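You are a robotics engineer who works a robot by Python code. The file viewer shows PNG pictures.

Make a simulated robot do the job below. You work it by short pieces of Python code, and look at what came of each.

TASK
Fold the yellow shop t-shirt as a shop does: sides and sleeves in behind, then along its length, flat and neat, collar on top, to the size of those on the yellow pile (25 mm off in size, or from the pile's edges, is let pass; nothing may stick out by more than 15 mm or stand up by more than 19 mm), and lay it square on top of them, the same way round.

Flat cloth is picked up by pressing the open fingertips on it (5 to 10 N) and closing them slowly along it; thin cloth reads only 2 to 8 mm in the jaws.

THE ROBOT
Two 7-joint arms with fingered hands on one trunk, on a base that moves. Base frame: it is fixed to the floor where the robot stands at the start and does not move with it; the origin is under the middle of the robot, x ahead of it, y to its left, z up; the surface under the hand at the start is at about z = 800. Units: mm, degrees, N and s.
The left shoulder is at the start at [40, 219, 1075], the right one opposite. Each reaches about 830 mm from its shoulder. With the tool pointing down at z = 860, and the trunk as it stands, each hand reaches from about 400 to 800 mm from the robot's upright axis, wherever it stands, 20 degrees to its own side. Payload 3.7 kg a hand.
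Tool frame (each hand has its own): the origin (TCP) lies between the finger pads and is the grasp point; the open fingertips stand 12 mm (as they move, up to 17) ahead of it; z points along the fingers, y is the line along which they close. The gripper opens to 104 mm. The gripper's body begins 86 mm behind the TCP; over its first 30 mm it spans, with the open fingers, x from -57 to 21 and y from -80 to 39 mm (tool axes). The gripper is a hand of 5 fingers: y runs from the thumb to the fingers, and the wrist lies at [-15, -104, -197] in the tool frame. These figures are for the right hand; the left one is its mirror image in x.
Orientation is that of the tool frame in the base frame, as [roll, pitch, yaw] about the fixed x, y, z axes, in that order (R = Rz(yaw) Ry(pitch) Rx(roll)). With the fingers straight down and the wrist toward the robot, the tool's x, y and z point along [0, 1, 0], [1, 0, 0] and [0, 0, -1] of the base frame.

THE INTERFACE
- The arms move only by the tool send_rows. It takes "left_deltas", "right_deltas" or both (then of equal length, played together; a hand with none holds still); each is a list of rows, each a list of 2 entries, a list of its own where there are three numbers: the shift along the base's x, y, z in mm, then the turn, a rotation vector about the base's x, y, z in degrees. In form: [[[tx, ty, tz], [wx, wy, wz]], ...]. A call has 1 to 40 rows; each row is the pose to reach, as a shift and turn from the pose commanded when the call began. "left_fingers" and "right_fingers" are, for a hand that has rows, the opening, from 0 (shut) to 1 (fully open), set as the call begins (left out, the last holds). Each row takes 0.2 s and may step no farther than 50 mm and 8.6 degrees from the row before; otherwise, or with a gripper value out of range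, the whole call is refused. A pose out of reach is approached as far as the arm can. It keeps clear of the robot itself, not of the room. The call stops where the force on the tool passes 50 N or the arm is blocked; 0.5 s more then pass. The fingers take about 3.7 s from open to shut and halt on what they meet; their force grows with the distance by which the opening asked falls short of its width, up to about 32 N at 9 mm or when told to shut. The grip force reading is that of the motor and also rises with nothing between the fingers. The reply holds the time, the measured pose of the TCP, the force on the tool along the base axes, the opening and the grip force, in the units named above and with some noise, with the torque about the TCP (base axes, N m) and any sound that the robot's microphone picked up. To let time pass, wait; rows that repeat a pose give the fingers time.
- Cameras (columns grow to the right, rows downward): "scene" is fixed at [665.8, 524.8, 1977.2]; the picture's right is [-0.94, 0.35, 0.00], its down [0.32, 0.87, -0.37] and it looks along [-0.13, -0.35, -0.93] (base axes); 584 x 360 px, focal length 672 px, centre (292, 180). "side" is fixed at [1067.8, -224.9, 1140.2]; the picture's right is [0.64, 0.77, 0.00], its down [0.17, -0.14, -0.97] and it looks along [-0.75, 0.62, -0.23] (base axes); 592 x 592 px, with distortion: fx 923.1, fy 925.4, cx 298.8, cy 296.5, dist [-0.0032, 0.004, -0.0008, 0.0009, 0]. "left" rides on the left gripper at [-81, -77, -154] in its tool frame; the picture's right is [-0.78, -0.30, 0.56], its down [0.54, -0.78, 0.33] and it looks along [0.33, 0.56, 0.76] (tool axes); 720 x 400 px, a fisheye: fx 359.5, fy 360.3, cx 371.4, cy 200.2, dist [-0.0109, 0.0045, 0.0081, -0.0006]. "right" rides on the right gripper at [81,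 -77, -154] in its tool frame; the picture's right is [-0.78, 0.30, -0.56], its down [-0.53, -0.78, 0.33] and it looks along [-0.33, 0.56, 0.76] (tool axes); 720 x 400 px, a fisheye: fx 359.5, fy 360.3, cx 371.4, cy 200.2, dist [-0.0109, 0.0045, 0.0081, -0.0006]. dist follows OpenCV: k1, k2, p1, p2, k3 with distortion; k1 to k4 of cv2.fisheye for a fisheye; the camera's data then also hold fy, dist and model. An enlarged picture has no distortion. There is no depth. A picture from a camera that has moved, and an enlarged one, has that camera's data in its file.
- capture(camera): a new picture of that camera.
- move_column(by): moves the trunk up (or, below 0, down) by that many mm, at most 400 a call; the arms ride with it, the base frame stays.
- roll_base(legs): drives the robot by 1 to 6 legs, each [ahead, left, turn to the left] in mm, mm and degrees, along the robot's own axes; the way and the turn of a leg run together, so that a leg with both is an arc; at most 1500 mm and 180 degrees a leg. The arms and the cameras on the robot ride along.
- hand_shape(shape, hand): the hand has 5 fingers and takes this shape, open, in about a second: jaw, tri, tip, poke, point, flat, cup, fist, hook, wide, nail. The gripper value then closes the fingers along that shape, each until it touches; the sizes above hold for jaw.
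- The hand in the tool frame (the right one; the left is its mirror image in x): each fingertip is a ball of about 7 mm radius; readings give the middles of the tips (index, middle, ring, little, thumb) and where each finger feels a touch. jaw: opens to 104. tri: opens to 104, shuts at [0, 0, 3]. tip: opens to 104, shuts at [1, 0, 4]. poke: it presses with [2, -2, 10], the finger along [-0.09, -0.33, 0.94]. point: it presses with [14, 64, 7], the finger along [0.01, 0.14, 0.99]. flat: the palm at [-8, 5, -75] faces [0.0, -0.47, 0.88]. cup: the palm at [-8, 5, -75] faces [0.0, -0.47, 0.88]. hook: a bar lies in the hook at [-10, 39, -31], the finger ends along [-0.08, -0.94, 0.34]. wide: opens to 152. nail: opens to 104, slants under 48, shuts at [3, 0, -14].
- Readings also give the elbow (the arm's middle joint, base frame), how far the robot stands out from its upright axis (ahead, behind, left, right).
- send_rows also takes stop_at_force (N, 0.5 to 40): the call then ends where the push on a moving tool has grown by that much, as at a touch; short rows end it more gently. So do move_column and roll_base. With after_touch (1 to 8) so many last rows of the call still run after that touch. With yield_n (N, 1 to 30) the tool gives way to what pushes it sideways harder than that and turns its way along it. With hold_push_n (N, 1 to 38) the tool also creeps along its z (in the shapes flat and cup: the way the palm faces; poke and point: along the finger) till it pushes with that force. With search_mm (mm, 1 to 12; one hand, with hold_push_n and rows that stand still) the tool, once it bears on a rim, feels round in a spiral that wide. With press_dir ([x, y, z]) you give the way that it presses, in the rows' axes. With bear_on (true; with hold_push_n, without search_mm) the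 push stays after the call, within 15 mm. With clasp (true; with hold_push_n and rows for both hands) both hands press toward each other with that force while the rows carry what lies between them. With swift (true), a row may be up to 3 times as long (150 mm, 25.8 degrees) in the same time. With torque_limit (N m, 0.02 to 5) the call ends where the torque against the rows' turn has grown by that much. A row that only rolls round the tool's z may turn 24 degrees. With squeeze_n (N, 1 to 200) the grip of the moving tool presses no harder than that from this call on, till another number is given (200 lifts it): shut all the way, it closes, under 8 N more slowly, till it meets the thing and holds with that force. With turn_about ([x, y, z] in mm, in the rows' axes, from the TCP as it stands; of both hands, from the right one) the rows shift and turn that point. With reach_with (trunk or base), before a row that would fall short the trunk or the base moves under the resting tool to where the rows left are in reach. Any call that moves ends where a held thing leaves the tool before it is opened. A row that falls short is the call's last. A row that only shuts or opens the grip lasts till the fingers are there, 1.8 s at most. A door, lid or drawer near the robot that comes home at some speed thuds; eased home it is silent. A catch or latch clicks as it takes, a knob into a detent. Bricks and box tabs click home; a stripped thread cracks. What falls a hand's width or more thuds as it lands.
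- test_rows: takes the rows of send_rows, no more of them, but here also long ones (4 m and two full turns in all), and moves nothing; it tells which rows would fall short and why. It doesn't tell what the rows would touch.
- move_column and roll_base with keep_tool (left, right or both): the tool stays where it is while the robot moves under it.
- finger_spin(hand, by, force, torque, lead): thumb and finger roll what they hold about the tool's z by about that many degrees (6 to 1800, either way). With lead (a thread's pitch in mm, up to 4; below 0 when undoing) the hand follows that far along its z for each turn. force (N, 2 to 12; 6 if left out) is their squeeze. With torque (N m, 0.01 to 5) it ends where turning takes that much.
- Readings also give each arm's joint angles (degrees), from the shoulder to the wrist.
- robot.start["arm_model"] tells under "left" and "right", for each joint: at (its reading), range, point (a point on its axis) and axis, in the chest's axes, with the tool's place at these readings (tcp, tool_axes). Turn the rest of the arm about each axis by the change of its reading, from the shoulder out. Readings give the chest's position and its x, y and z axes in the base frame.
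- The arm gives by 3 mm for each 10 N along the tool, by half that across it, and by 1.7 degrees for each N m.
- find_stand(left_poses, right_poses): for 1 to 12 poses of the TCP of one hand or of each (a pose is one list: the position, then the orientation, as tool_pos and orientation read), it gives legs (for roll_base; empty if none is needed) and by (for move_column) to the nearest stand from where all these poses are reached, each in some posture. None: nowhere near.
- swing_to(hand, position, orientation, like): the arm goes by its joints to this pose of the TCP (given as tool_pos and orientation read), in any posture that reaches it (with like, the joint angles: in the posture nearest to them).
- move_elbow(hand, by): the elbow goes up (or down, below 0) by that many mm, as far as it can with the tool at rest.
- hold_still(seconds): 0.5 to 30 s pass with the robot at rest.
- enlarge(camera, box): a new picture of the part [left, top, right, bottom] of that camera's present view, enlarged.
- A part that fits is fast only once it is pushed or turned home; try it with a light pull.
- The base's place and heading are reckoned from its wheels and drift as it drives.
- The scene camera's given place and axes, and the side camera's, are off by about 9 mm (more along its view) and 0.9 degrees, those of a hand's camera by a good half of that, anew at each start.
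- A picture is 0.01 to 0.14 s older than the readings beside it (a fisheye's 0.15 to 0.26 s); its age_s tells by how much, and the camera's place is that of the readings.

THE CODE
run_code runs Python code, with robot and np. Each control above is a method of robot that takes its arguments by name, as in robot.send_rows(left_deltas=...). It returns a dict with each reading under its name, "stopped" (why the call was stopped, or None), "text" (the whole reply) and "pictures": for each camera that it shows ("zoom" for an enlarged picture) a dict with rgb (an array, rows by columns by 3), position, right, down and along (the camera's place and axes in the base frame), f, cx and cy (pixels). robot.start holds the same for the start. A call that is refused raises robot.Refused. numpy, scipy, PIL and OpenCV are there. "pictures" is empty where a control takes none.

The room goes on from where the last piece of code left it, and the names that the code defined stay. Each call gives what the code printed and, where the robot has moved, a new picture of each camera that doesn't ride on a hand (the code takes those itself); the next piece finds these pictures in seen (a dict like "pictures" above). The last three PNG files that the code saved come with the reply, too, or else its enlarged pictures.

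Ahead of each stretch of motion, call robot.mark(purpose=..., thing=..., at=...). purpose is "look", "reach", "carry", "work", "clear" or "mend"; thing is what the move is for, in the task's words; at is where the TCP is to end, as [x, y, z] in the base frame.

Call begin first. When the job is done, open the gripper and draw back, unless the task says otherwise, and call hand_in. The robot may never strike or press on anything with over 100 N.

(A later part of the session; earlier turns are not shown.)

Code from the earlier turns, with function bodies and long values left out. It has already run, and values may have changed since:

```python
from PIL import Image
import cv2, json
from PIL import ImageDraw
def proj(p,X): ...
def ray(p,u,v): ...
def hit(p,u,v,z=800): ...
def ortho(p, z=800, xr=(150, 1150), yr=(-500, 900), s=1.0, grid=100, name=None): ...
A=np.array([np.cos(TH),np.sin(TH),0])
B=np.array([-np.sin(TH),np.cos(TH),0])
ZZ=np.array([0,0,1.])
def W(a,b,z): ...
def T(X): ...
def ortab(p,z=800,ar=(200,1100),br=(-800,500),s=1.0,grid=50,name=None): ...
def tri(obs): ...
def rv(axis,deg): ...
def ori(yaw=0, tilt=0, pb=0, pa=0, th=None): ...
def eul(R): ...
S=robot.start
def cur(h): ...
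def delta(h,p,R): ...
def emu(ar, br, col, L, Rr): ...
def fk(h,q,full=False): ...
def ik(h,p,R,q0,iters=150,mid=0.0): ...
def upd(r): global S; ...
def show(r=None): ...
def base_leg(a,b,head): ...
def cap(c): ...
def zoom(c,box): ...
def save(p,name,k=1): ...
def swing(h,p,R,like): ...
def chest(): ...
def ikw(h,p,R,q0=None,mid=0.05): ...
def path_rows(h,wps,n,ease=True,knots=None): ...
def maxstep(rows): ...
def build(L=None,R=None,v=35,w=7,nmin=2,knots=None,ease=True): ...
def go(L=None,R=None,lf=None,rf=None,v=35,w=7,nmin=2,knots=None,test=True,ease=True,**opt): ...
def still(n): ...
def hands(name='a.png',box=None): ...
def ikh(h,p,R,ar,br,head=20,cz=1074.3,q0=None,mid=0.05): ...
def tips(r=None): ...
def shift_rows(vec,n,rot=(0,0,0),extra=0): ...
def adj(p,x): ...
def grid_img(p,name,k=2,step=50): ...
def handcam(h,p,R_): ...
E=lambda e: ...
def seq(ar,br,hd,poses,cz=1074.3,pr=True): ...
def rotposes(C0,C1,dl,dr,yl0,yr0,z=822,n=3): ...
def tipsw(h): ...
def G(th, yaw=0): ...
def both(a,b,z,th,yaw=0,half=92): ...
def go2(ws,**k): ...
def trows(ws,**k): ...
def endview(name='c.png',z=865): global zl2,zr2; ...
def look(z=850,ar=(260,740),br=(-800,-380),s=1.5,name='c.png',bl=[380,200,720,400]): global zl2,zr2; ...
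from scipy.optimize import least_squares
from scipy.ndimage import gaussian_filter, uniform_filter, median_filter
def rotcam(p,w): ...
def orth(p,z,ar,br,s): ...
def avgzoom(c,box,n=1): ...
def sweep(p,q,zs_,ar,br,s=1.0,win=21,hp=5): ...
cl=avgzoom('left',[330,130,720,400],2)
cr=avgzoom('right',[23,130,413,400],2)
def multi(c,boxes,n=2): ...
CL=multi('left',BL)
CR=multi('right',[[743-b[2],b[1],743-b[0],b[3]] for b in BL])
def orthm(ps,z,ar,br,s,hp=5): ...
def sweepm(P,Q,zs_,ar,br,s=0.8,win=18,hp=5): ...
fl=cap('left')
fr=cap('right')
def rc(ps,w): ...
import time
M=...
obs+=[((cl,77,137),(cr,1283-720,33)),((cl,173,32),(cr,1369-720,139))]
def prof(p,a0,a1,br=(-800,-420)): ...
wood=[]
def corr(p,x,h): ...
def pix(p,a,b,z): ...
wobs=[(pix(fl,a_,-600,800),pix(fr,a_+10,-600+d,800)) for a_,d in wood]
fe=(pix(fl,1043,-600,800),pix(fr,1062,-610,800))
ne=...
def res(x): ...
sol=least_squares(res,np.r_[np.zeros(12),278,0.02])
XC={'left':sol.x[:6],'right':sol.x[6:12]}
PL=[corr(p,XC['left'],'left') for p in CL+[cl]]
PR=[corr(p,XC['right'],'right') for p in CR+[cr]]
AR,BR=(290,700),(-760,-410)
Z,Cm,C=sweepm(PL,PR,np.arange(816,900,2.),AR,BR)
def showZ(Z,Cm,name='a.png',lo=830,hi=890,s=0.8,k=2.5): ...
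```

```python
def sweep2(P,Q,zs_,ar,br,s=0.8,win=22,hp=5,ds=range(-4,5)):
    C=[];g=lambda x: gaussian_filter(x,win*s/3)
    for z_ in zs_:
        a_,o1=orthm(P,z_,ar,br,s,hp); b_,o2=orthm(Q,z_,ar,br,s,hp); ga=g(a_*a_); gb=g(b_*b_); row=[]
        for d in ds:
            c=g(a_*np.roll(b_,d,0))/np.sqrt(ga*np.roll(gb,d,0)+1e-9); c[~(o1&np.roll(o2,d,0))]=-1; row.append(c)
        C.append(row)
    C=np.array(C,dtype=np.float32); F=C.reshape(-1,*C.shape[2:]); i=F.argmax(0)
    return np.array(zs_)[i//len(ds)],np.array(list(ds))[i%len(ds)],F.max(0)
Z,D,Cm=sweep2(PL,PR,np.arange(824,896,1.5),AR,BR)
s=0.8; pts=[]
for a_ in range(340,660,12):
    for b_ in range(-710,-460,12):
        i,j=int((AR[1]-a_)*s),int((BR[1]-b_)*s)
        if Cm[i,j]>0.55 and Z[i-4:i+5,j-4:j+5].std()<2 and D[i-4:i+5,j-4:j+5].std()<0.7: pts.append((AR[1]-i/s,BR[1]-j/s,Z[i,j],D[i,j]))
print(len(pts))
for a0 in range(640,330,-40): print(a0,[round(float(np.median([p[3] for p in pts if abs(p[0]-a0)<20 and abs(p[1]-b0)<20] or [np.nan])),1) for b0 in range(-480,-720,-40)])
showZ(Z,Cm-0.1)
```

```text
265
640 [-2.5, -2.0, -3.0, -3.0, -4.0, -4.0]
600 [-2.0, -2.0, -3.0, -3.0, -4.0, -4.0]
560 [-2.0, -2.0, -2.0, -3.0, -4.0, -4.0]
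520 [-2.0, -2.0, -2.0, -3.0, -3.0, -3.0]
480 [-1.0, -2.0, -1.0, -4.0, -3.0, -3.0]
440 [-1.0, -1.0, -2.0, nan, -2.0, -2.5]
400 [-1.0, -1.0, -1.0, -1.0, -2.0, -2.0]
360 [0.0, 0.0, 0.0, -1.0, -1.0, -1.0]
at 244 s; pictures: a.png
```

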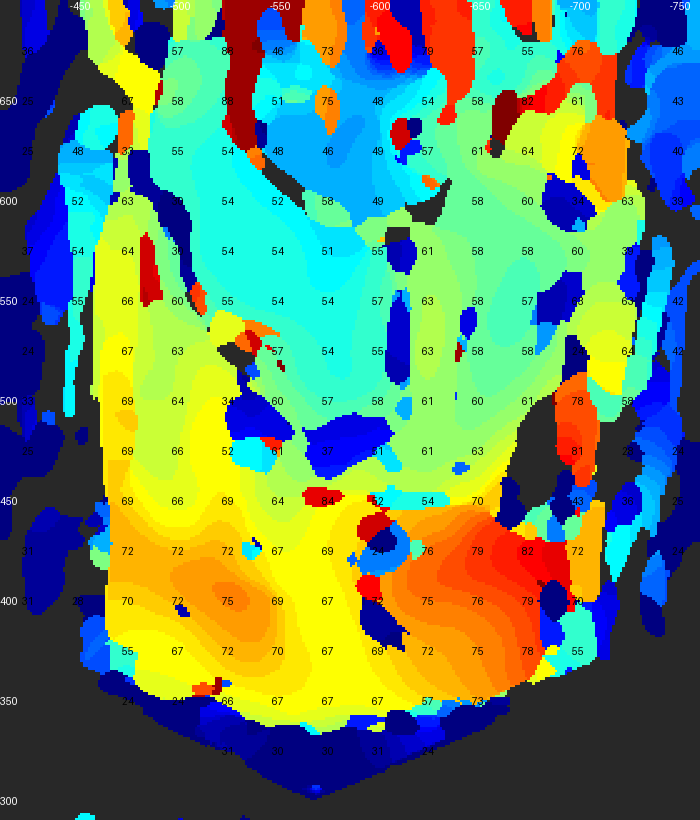

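```python
Z0,C0=Z.copy(),Cm.copy()
PALM={'right':np.array([-8,5,-75.]),'left':np.array([8,5,-75.])}
def flatpose(h,a,b,z,yaw,tilt=28):
    Rm=ori(yaw,tilt); return W(a,b,z)-Rm@PALM[h],Rm
def bc(a): return -577.5-(a-314)*0.04   # centre line of the pile
def pat(a,z,half=100,yaw=35,tilt=28):
    return flatpose('left',a+6,bc(a)+half,z,-yaw-3,tilt),flatpose('right',a-6,bc(a)-half,z,yaw-3,tilt)
for ar_,cz in [(49,1074),(49,1200),(-100,1074),(-150,1074),(-150,1150)]:
    print('base',ar_,cz)
    for a_,yw_ in [(365,35),(470,25),(560,15)]:
        out=f'  {a_}'
        for h,(p,Rm) in zip(('left','right'),pat(a_,850,yaw=yw_)):
            q,e,er,el=ikh(h,p,Rm,ar_,-584.6,18.9,cz,mid=0.03); out+=f' | {np.round(q).astype(int)} e{e} {er} elb{np.round(el).astype(int)}'
        print(out)
```

```text
base 49 1074
  365 | [ 44  64 -90 142 -19 -46  77] e2.8 0.2 elb[207 -95 961] | [ 22  53 -69 142 -15 -53  62] e9.0 0.5 elb[  162 -1050   886]
  470 | [ 53  54 -86 128  -6 -50  77] e0.0 0.0 elb[ 260 -128  952] | [ 52  48 -87 129  -8 -60  79] e0.0 0.0 elb[  258 -1032   935]
  560 | [ 58  44 -84 112  -1 -53  78] e0.0 0.0 elb[ 304 -168  949] | [ 58  40 -85 113  -2 -61  81] e0.0 0.0 elb[ 298 -998  939]
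base 49 1200
  365 | [ 25  55 -86 121 -44 -36  90] e0.0 0.0 elb[ 182 -120 1024] | [ 25  50 -88 122 -42 -45  87] e0.0 0.0 elb[  173 -1038  1002]
  470 | [ 36  46 -84 109 -30 -39  89] e0.0 0.0 elb[ 234 -155 1014] | [ 36  42 -86 110 -30 -48  89] e0.0 0.0 elb[  226 -1008  1000]
  560 | [ 43  37 -82  94 -22 -41  89] e0.0 0.0 elb[ 278 -198 1008] | [ 43  34 -84  95 -22 -49  90] e0.0 0.0 elb[ 269 -969 1000]
base -100 1074
  365 | [ 57  54 -85 117   6 -30  66] e0.0 0.0 elb[ 119 -126  968] | [ 57  48 -85 119   1 -41  70] e0.0 0.0 elb[  119 -1034   951]
  470 | [ 62  42 -83  97  12 -31  65] e0.0 0.0 elb[ 169 -176  962] | [ 62  38 -83  99   7 -40  71] e0.0 0.0 elb[ 163 -989  952]
  560 | [ 66  29 -82  74  15 -31  65] e0.0 0.0 elb[ 209 -238  962] | [ 65  26 -82  76   9 -39  71] e0.0 0.0 elb[ 201 -932  955]
base -150 1074
  365 | [ 61  50 -86 106  15 -24  60] e0.0 0.0 elb[  92 -143  972] | [ 60  45 -85 109   8 -35  66] e0.0 0.0 elb[   89 -1019   956]
  470 | [ 66  36 -84  83  20 -24  59] e0.0 0.0 elb[ 141 -202  968] | [ 64  33 -83  86  12 -33  66] e0.0 0.0 elb[ 133 -965  957]
  560 | [ 70  21 -84  55  25 -22  56] e0.0 0.0 elb[ 180 -280  972] | [ 68  18 -82  58  16 -30  64] e0.0 0.0 elb[ 169 -892  963]
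base -150 1150
  365 | [ 51  45 -83  96  -2 -18  69] e0.0 0.0 elb[  83 -161 1004] | [ 50  41 -84  99  -7 -28  73] e0.0 0.0 elb[   77 -1002   990]
  470 | [ 57  31 -83  73   5 -17  67] e0.0 0.0 elb[ 133 -224 1002] | [ 56  28 -82  76  -1 -26  73] e0.0 0.0 elb[ 123 -944  991]
  560 | [ 63  14 -83  40  11 -11  66] e0.0 0.0 elb[ 174 -317 1012] | [ 61  12 -81  44   3 -20  73] e0.0 0.0 elb[ 161 -858 1002]
at 244 s; pictures: none, as the robot has not moved
```

```python
robot.mark(purpose='reach',thing='yellow shop t-shirt',at=[float(x) for x in pat(368,905,104,38)[1][0]])
r=upd(robot.roll_base(legs=[base_leg(-100,-582,18.9)],keep_tool='both'))
r=upd(robot.hand_shape(shape='flat',hand='left')); r=upd(robot.hand_shape(shape='flat',hand='right')); show()
print(S['right_fingertips'],S['left_fingertips'])
for h,(p,Rm) in zip(('left','right'),pat(368,850,104,38)):
    print(h,[T(p+Rm@np.array(t)).round().tolist() for t in S[h+'_fingertips']],'cam',T(p+Rm@np.array([81 if h=='right' else -81,-77,-154])).round(),'wrist',T(p+Rm@np.array([-15 if h=='right' else 15,-104,-197])).round())
hands('a.png')
fl=corr(cap('left'),XC['left'],'left'); fr=corr(cap('right'),XC['right'],'right')
im=np.hstack([np.array(ortab(q,862,(260,740),(-800,-380),1.5)) for q in (fl,fr)]); Image.fromarray(im).save('c.png')
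z=zoom('scene',[35,0,275,110]); save(z,'b.png',1.5)
```

```text
t 249.2 stopped None base [98.8, -577.5, 18.7] ab [-104.7 -576.5] chest z 1073.9
  left abz [ 452.3 -414.   960. ] ori [170.0, 0.0, 88.0] F [-0.1, 0.2, -0.3] open 0.0 gf 0.1 q [ 98.   54.1 -88.4 107.9  68.5 -57.7  40.3] elb [ 146.9 -120.4 1103. ]
  right abz [ 438.5 -764.2  960.3] ori [170.2, 0.4, 128.2] F [0.1, 0.0, 0.3] open 95.9 gf 0.1 q [ 97.5  53.8 -87.3 109.8  66.3 -60.3  43.6] elb [  129.4 -1047.5  1102. ]
[[11.7, 93.5, -21.6], [-10.6, 103.2, -16.5], [-31.8, 90.5, -17.1], [-53.9, 70.4, -30.8], [44.6, 53.7, -46.9]] [[-11.3, 94.1, -21.8], [10.9, 106.1, -19.0], [32.7, 96.9, -24.3], [55.5, 75.0, -35.7], [-40.7, 56.8, -47.1]]
left [[440.0, -558.0, 845.0], [463.0, -549.0, 848.0], [469.0, -526.0, 848.0], [466.0, -492.0, 848.0], [386.0, -551.0, 850.0]] cam [ 233. -471.  881.] wrist [ 263. -370.  907.]
right [[435.0, -608.0, 844.0], [457.0, -620.0, 844.0], [460.0, -644.0, 839.0], [453.0, -676.0, 842.0], [378.0, -608.0, 848.0]] cam [ 221. -674.  881.] wrist [ 240. -777.  907.]
at 249 s; pictures: scene, side, a.png, c.png, b.png
```

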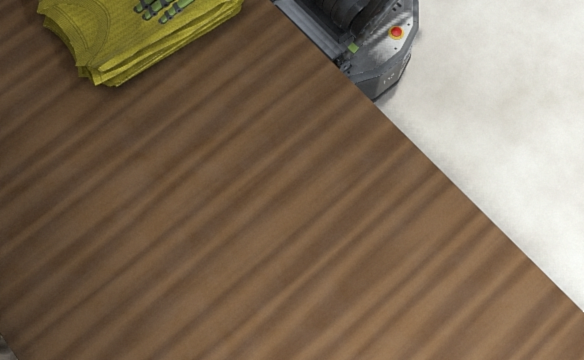

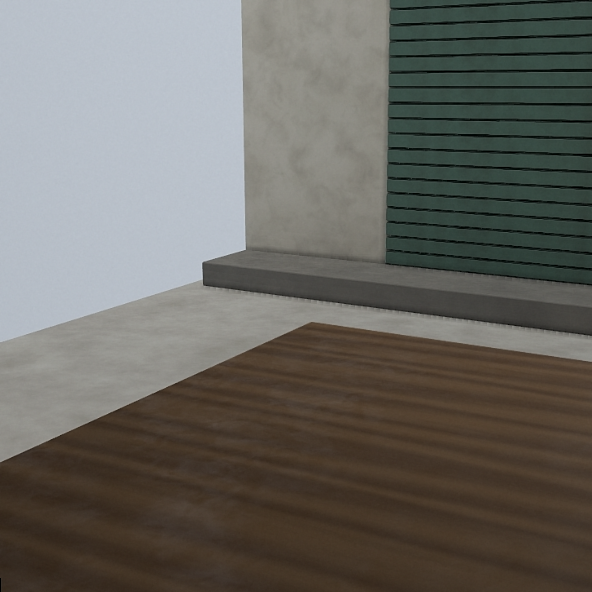

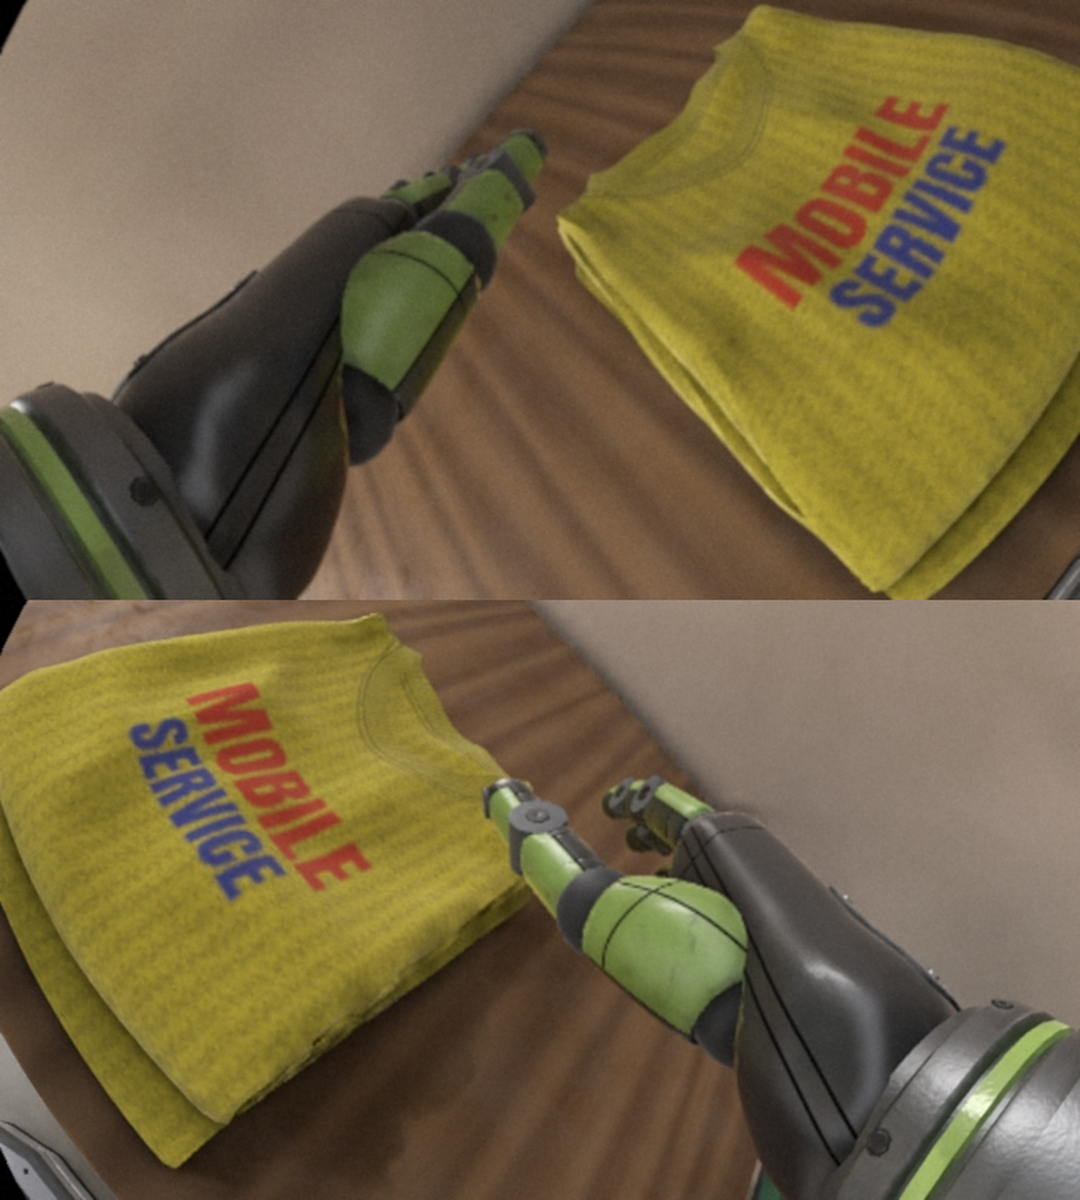

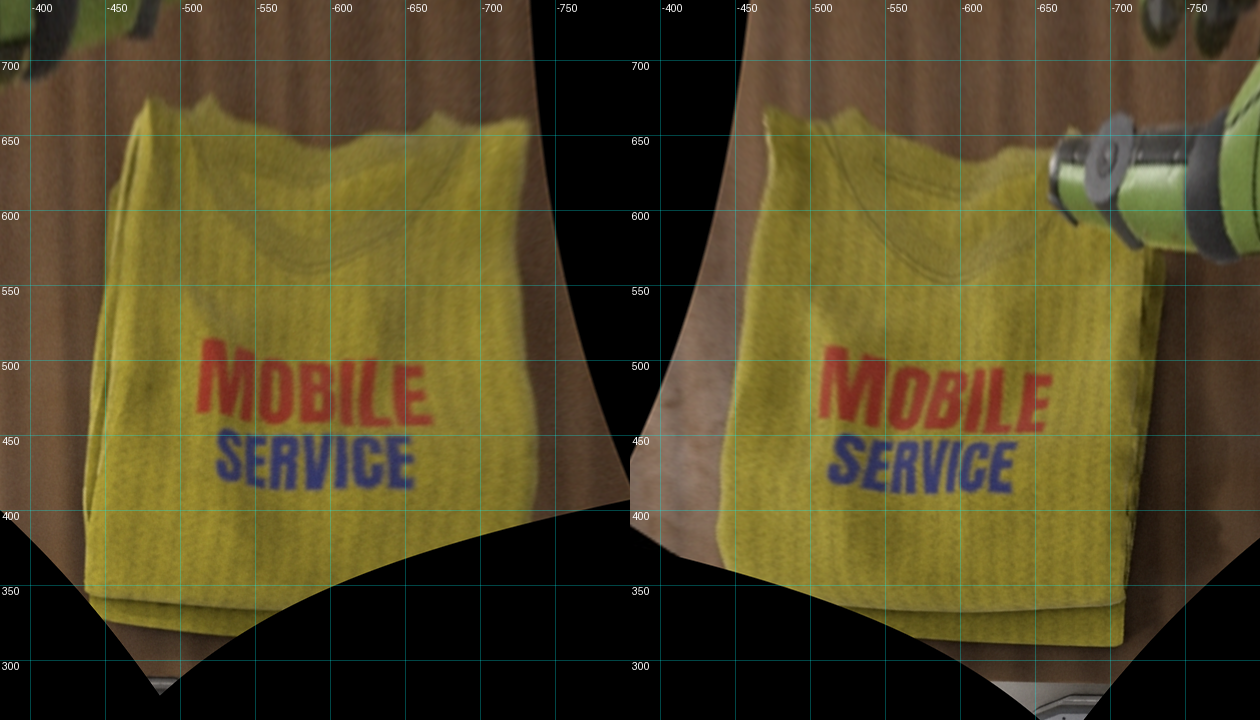

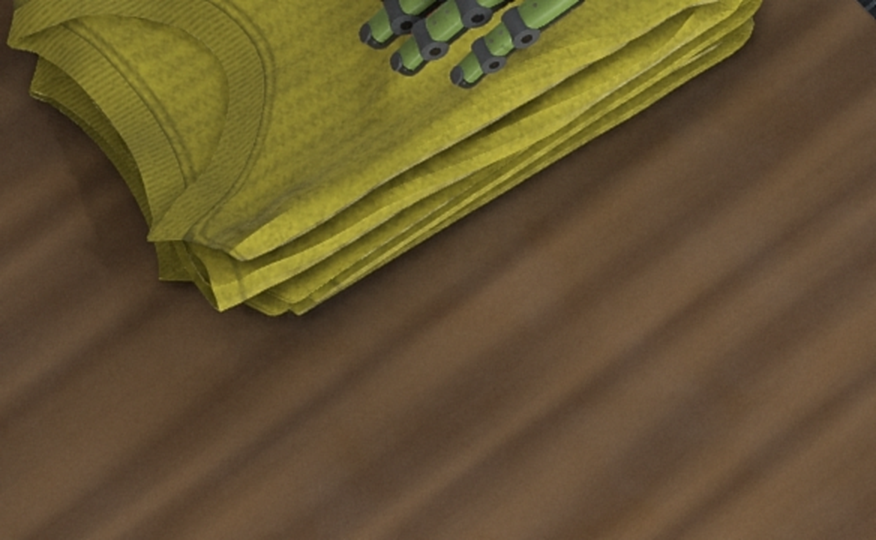

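```python
h1=pat(362,925,104,38,29); h2=pat(362,868,101,38,31)
robot.mark(purpose='work',thing='yellow shop t-shirt',at=[float(x) for x in pat(362,850,101,38,31)[1][0]])
r=go([h1[0],h2[0]],[h1[1],h2[1]],v=30,knots=[0.65,1])
def palm(h): p,Rm=cur(h); return T(p+Rm@PALM[h]).round(1)
print(palm('left'),palm('right'))
r=upd(robot.send_rows(left_deltas=still(10),right_deltas=still(10),hold_push_n=12)); show()
print(palm('left'),palm('right')); print([l for l in r['text'].split('\n') if 'touch' in l or 'torque' in l or 'push' in l]); print(tipsw('left').round(),tipsw('right').round())
hands('a.png')
z=zoom('scene',[35,0,275,110]); save(z,'b.png',1.5)
```

```text
t 252.6 stopped None base [98.8, -577.5, 18.7] ab [-104.7 -576.5] chest z 1073.8
  left abz [ 388.1 -507.1  801.2] ori [148.8, 0.1, 69.0] F [-0.2, 0.3, -0.1] open 0.0 gf 0.0 q [ 57.6  55.1 -83.3 118.2   6.1 -26.6  64.6] elb [ 115.2 -116.5  970. ]
  right abz [ 380.3 -654.1  800.2] ori [149.2, -0.1, 145.2] F [-0.1, 0.2, 0.9] open 0.0 gf 0.0 q [ 59.6  51.6 -86.9 120.4   0.2 -35.5  72.2] elb [  112.2 -1038.9   968.1]
[ 367.3 -478.3  867.9] [ 357.1 -680.4  867.2]
t 255.2 stopped None base [98.8, -577.6, 18.7] ab [-104.7 -576.6] chest z 1073.9
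  left abz [ 387.1 -508.2  789.5] ori [148.6, 0.1, 69.0] F [0.1, 1.0, 11.6] open 95.9 gf 0.0 q [ 54.9  54.2 -82.2 116.5   3.8 -25.4  65.1] elb [ 113.1 -119.   960.9]
  right abz [ 380.9 -653.5  787.6] ori [148.8, 0.1, 145.3] F [1.1, 0.4, 12.2] open 95.9 gf 0.1 q [ 56.8  50.8 -86.  118.4  -2.8 -34.1  72.8] elb [  110.2 -1036.1   957.1]
[ 366.2 -479.2  856.1] [ 357.2 -679.9  854.4]
['left_torque: [-0.22, 0.2, -0.09]', 'right_torque: [-0.11, 0.2, 0.06]']
[[ 432. -562.  861.]
 [ 455. -553.  861.]
 [ 462. -529.  861.]
 [ 458. -496.  859.]
 [ 378. -555.  859.]] [[ 431. -604.  857.]
 [ 453. -616.  860.]
 [ 457. -639.  859.]
 [ 449. -671.  857.]
 [ 378. -607.  857.]]
at 256 s; pictures: scene, side, a.png, b.png
```

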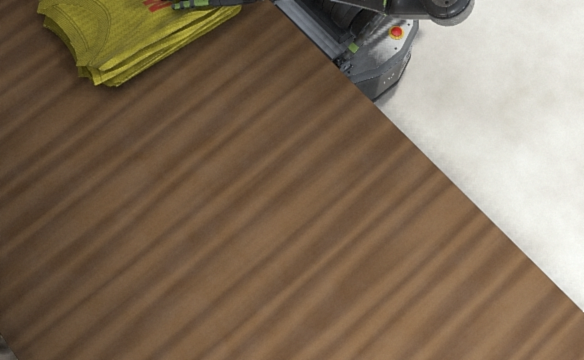

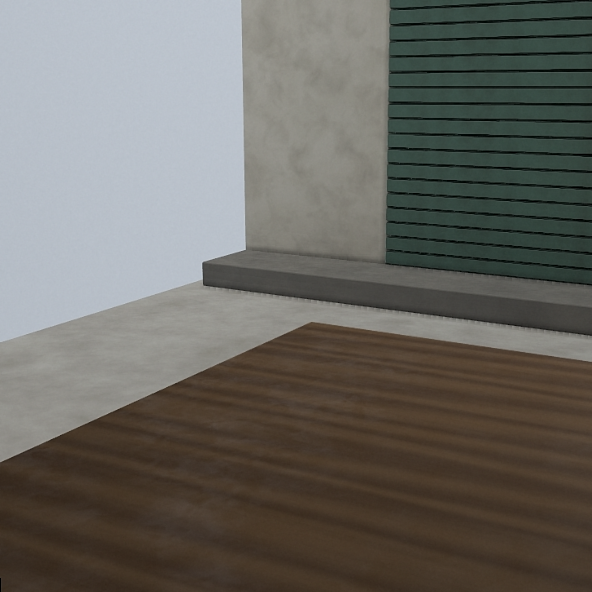

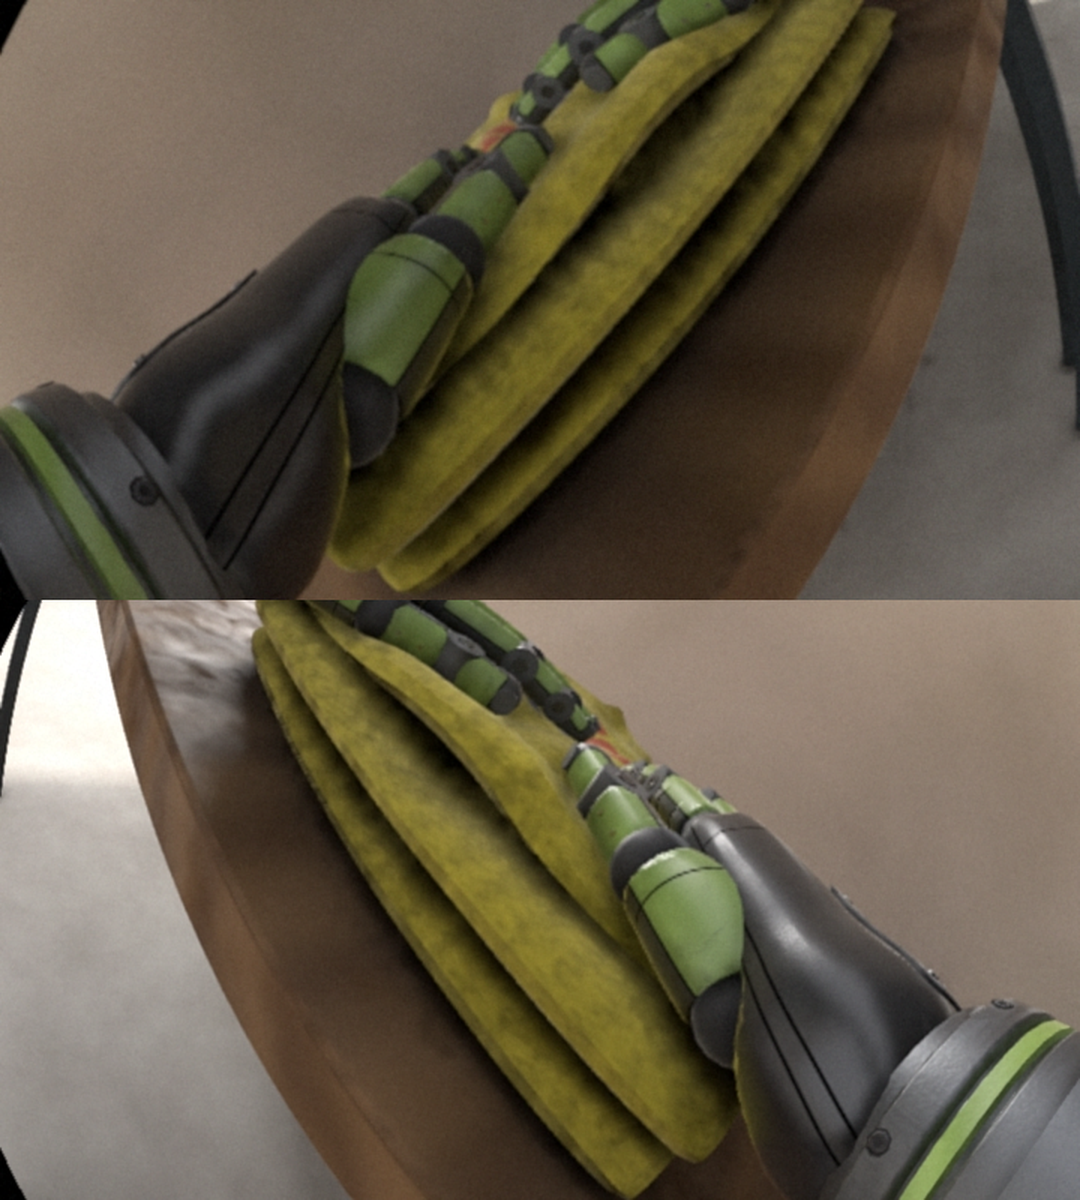

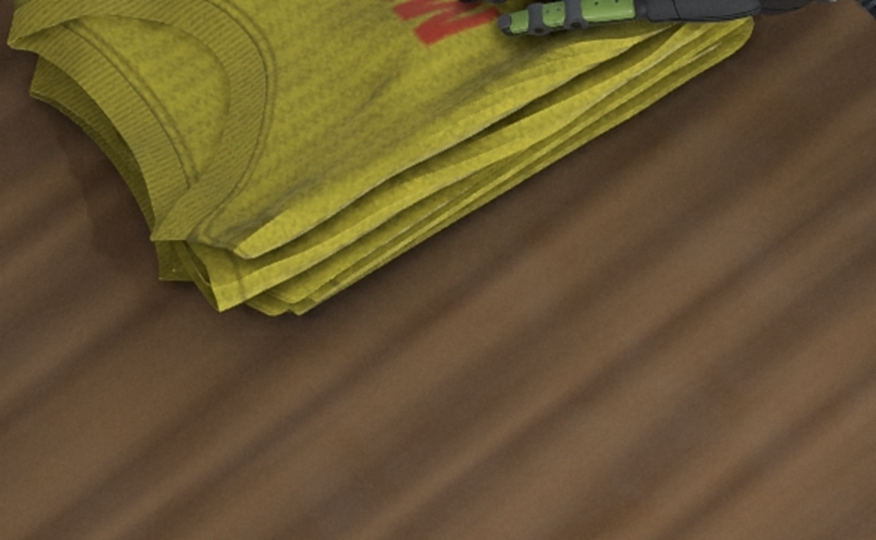

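```python
za=corr(zoom('left',[280,0,600,320]),XC['left'],'left'); zb=corr(zoom('right',[143,0,463,320]),XC['right'],'right')
def level(p,a,b0,b1,z0,z1,s=4):
    ys=np.arange(b1,b0,-1/s); zs_=np.arange(z1,z0,-1/s); Y,Zz=np.meshgrid(ys,zs_)
    uv=proj(p,a*A+Y[...,None]*B+Zz[...,None]*ZZ).astype(np.float32)
    im=Image.fromarray(cv2.remap(p['rgb'],uv[...,0],uv[...,1],cv2.INTER_CUBIC)).point(lambda v:min(255,int(v*1.5))); d=ImageDraw.Draw(im,'RGBA')
    for z_ in range(int(np.ceil(z0/10))*10,z1,10): d.line([(0,(z1-z_)*s),(im.width,(z1-z_)*s)],fill=(0,255,255,60)); d.text((2,(z1-z_)*s),str(z_))
    for b_ in range(int(np.ceil(b0/50))*50,b1,50): d.line([((b1-b_)*s,0),((b1-b_)*s,im.height)],fill=(0,255,255,60)); d.text(((b1-b_)*s+2,2),str(b_))
    return np.array(im)
Image.fromarray(np.vstack([level(q,330,-740,-420,780,900) for q in (za,zb)])).save('a.png')
print(T(za['position']),T(zb['position']))
```

```text
[ 227.8 -474.6  881.5] [ 210.3 -671.8  879.6]
at 257 s; pictures: a.png
```

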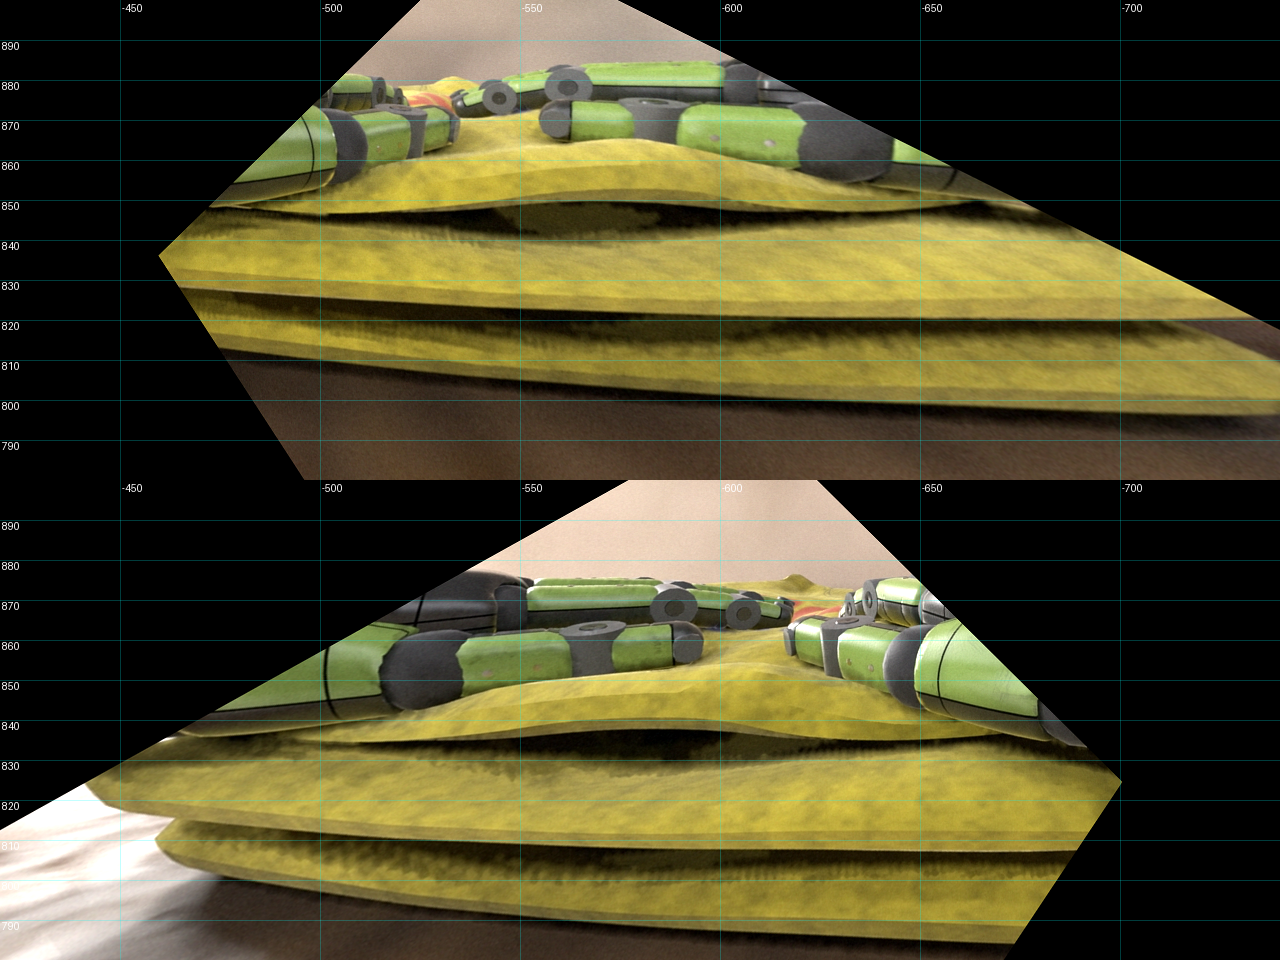

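```python
h1=pat(364,895,101,38,29); h2=pat(385,915,101,32,24)
robot.mark(purpose='work',thing='yellow shop t-shirt',at=[float(x) for x in h2[1][0]])
r=go([h1[0],h2[0]],[h1[1],h2[1]],v=16)
za=zoom('left',[330,30,650,350]); zb=zoom('right',[93,30,413,350])
Image.fromarray(np.vstack([level(q,345,-740,-420,780,910) for q in (za,zb)])).save('a.png')
print(T(za['position']),T(zb['position']))
hands('c.png')
z=zoom('scene',[35,0,275,110]); save(z,'b.png',1.5)
```

```text
t 258.8 stopped None base [98.8, -577.5, 18.7] ab [-104.7 -576.5] chest z 1073.8
  left abz [ 409.  -500.2  837.4] ori [156.3, -0.1, 74.7] F [-0.1, 0.2, -0.5] open 95.9 gf 0.1 q [ 72.2  52.7 -88.1 118.7  26.  -38.8  58.6] elb [ 144.9 -125.2 1011.2]
  right abz [ 397.8 -661.9  837.9] ori [156.0, -0.2, 138.7] F [0.2, -0.1, 0.8] open 0.0 gf 0.0 q [ 70.9  49.1 -87.7 121.6  19.4 -47.8  66.7] elb [  139.8 -1030.9  1002. ]
[ 253.3 -490.2  947.8] [ 242.  -655.   947.5]
at 259 s; pictures: scene, side, a.png, c.png, b.png
```

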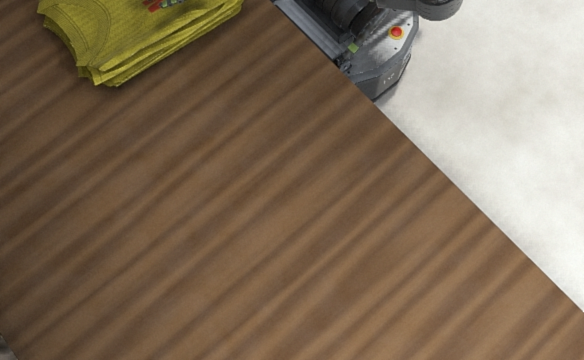

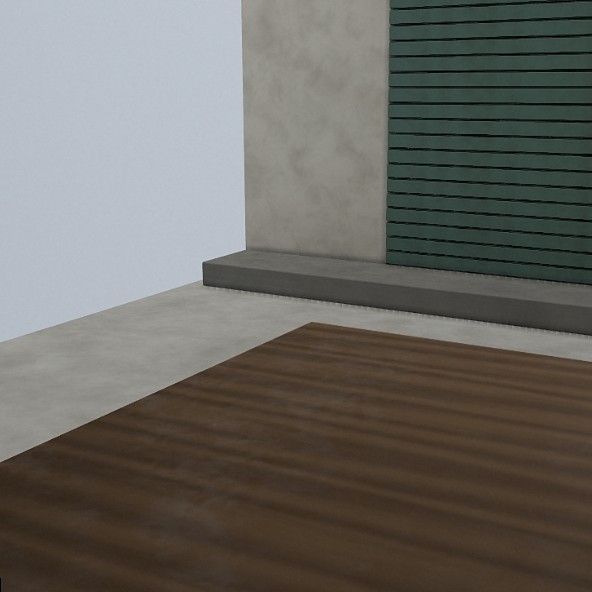

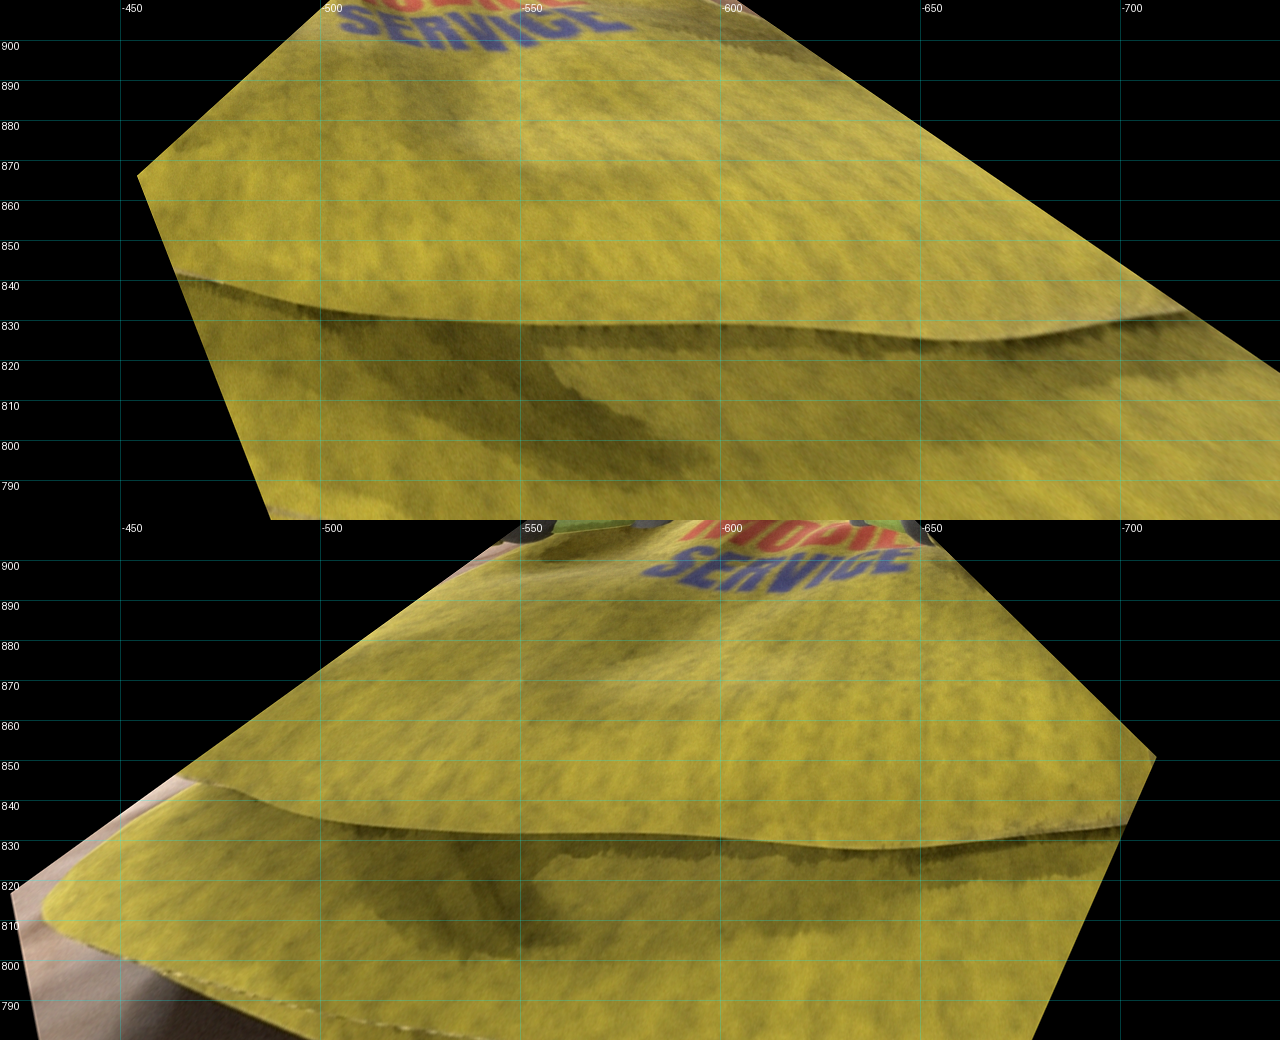

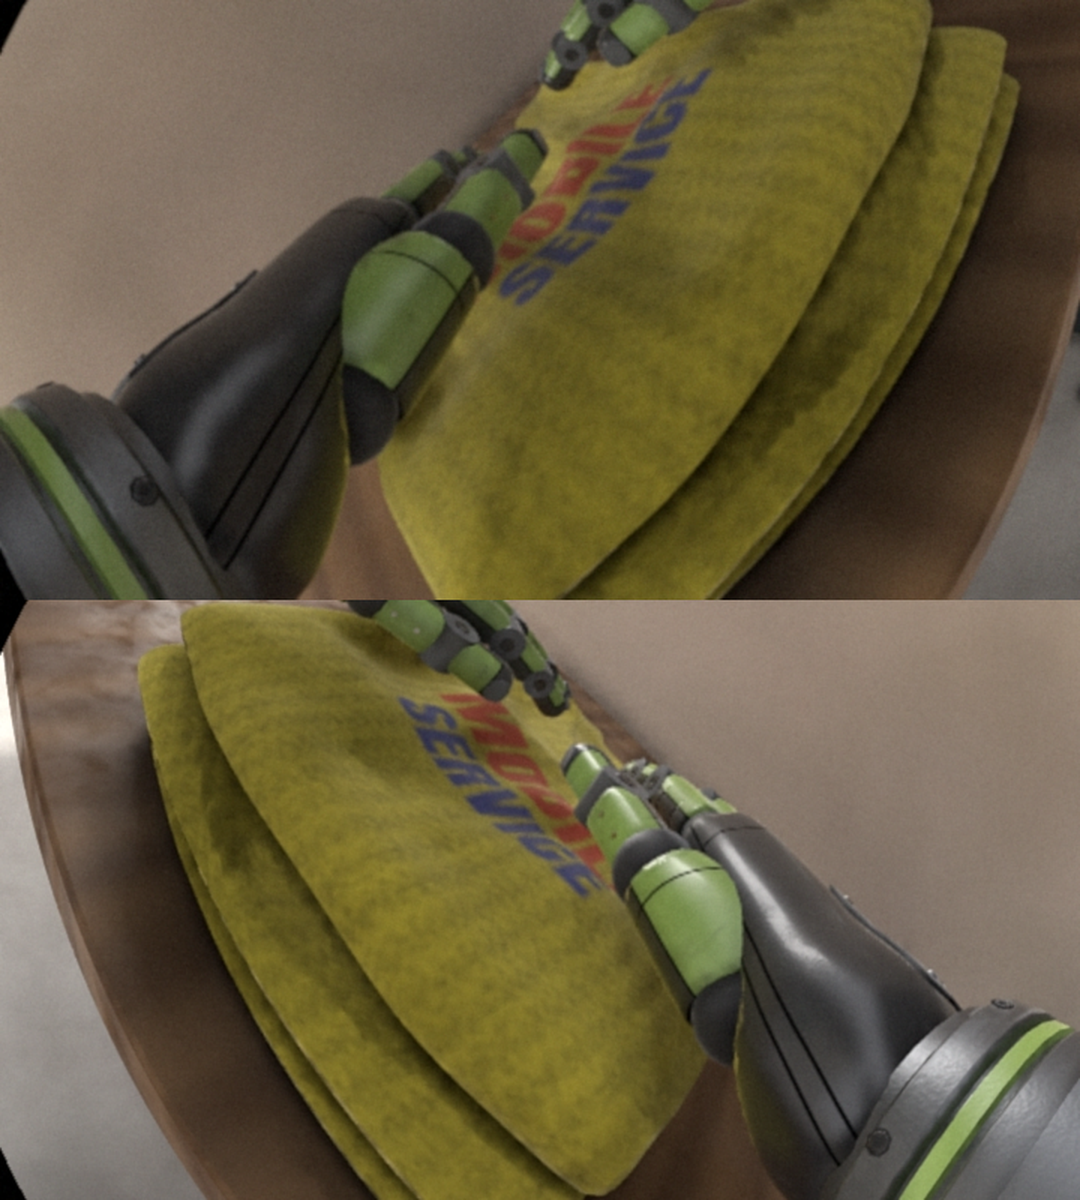

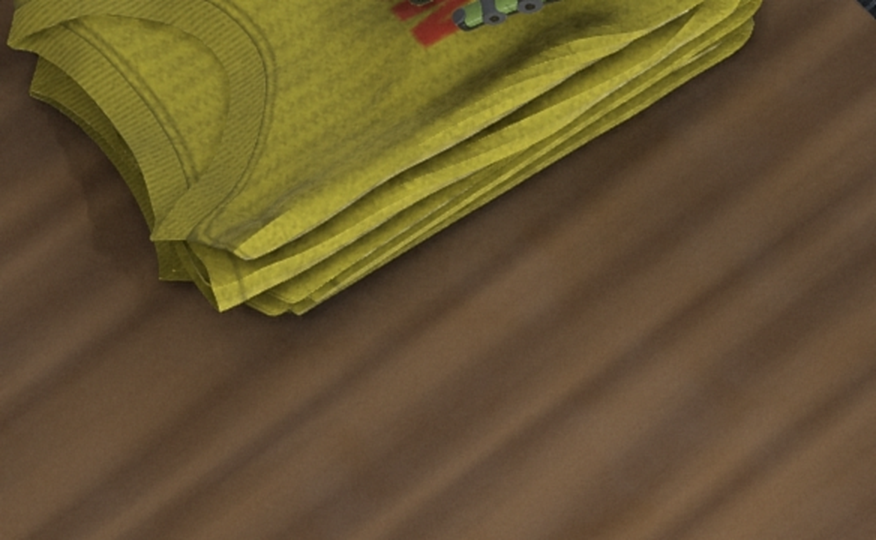

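```python
BL=[[380,0,720,340],[380,200,720,400]]
CL2=multi('left',BL); CR2=multi('right',[[743-b[2],b[1],743-b[0],b[3]] for b in BL])
AR,BR=(290,500),(-760,-410)
Z,D,Cm=sweep2(CL2,CR2,np.arange(816,896,1.),AR,BR,ds=range(-8,5))
showZ(Z,Cm-0.1)
for a0 in range(440,310,-30): print(a0,[ (int(D[int((AR[1]-a0)*.8),int((BR[1]-b0)*.8)])) for b0 in range(-480,-720,-40)])
im=np.hstack([np.array(ortab(q,850,(260,500),(-760,-400),1.8)) for q in (CL2[0],CR2[0])]); Image.fromarray(im).save('c.png')
```

```text
440 [-8, -3, -8, -8, -6, -8]
410 [-8, 3, -6, -4, -5, -8]
380 [-5, -3, -4, 3, -4, -1]
350 [1, 2, 3, 2, 1, 4]
320 [-6, 2, 4, 3, 2, 1]
at 259 s; pictures: a.png, c.png
```

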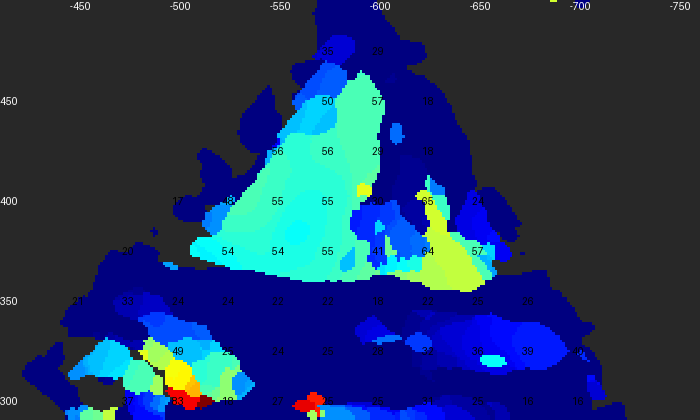

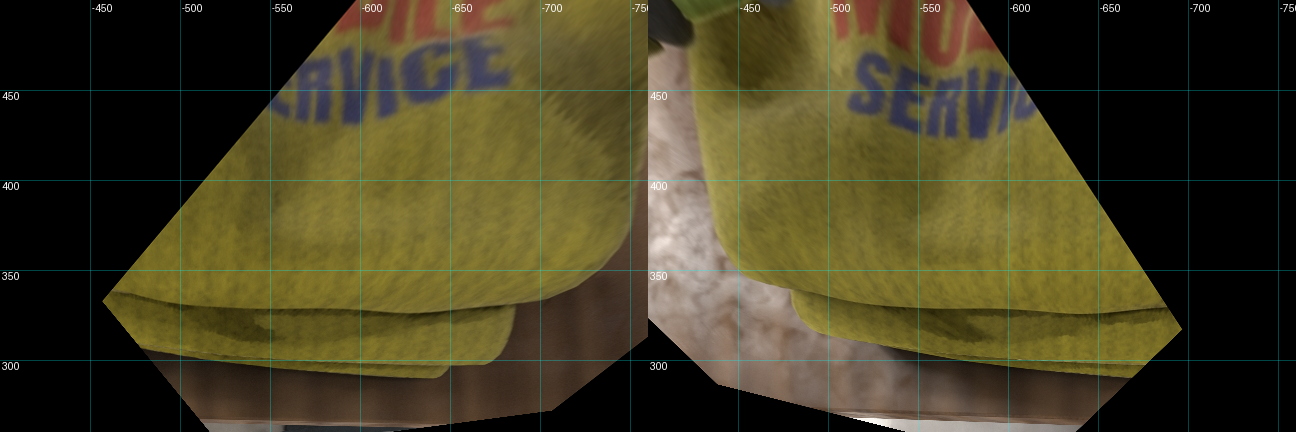

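```python
def dopat(hov,dn,F=15,n=9,v=25,mark=True):
    if mark: robot.mark(purpose='work',thing='yellow shop t-shirt',at=[float(x) for x in dn[1][0]-np.array([0,0,12])])
    r=go([h[0] for h in hov]+[dn[0]],[h[1] for h in hov]+[dn[1]],v=v)
    if r is None: return
    r=upd(robot.send_rows(left_deltas=still(n),right_deltas=still(n),hold_push_n=F))
    print(palm('left'),palm('right'),S['left_ft_force'],S['right_ft_force'],S['stopped']); print([l for l in r['text'].split('\n') if 'touch' in l or 'torque' in l]); print(tipsw('left').round().tolist(),tipsw('right').round().tolist())
dopat([pat(420,900,112,18,28)],pat(425,868,114,14,28))
hands('a.png')
z=zoom('scene',[35,0,275,110]); save(z,'b.png',1.5)
```

```text
t 260.2 stopped None base [98.8, -577.5, 18.7] ab [-104.7 -576.5] chest z 1074.1
  left abz [ 458.1 -484.8  800.1] ori [152.3, 0.2, 93.1] F [-0.6, 0.7, 0.4] open 95.9 gf 0.1 q [ 60.7  44.9 -82.3 111.3   4.3 -52.2  75.9] elb [ 155.3 -155.5  960.1]
  right abz [ 447.7 -681.7  799.4] ori [152.4, 0.0, 121.0] F [0.2, 0.2, 1.5] open 0.0 gf 0.0 q [ 62.3  41.5 -85.3 112.5   2.3 -60.1  80.4] elb [ 152.4 -999.3  959.9]
[ 431.2 -467.2  858.5] [ 418.7 -695.2  856. ] [1.4, 1.8, 14.2] [-0.7, 0.6, 13.8] None
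['left_torque: [-0.43, 0.14, -0.06]', 'right_torque: [0.1, 0.2, -0.08]']
[[525.0, -517.0, 858.0], [542.0, -497.0, 858.0], [539.0, -475.0, 858.0], [521.0, -446.0, 857.0], [474.0, -529.0, 859.0]] [[516.0, -656.0, 855.0], [533.0, -677.0, 855.0], [528.0, -698.0, 855.0], [506.0, -726.0, 855.0], [466.0, -636.0, 856.0]]
at 263 s; pictures: scene, side, a.png, b.png
```

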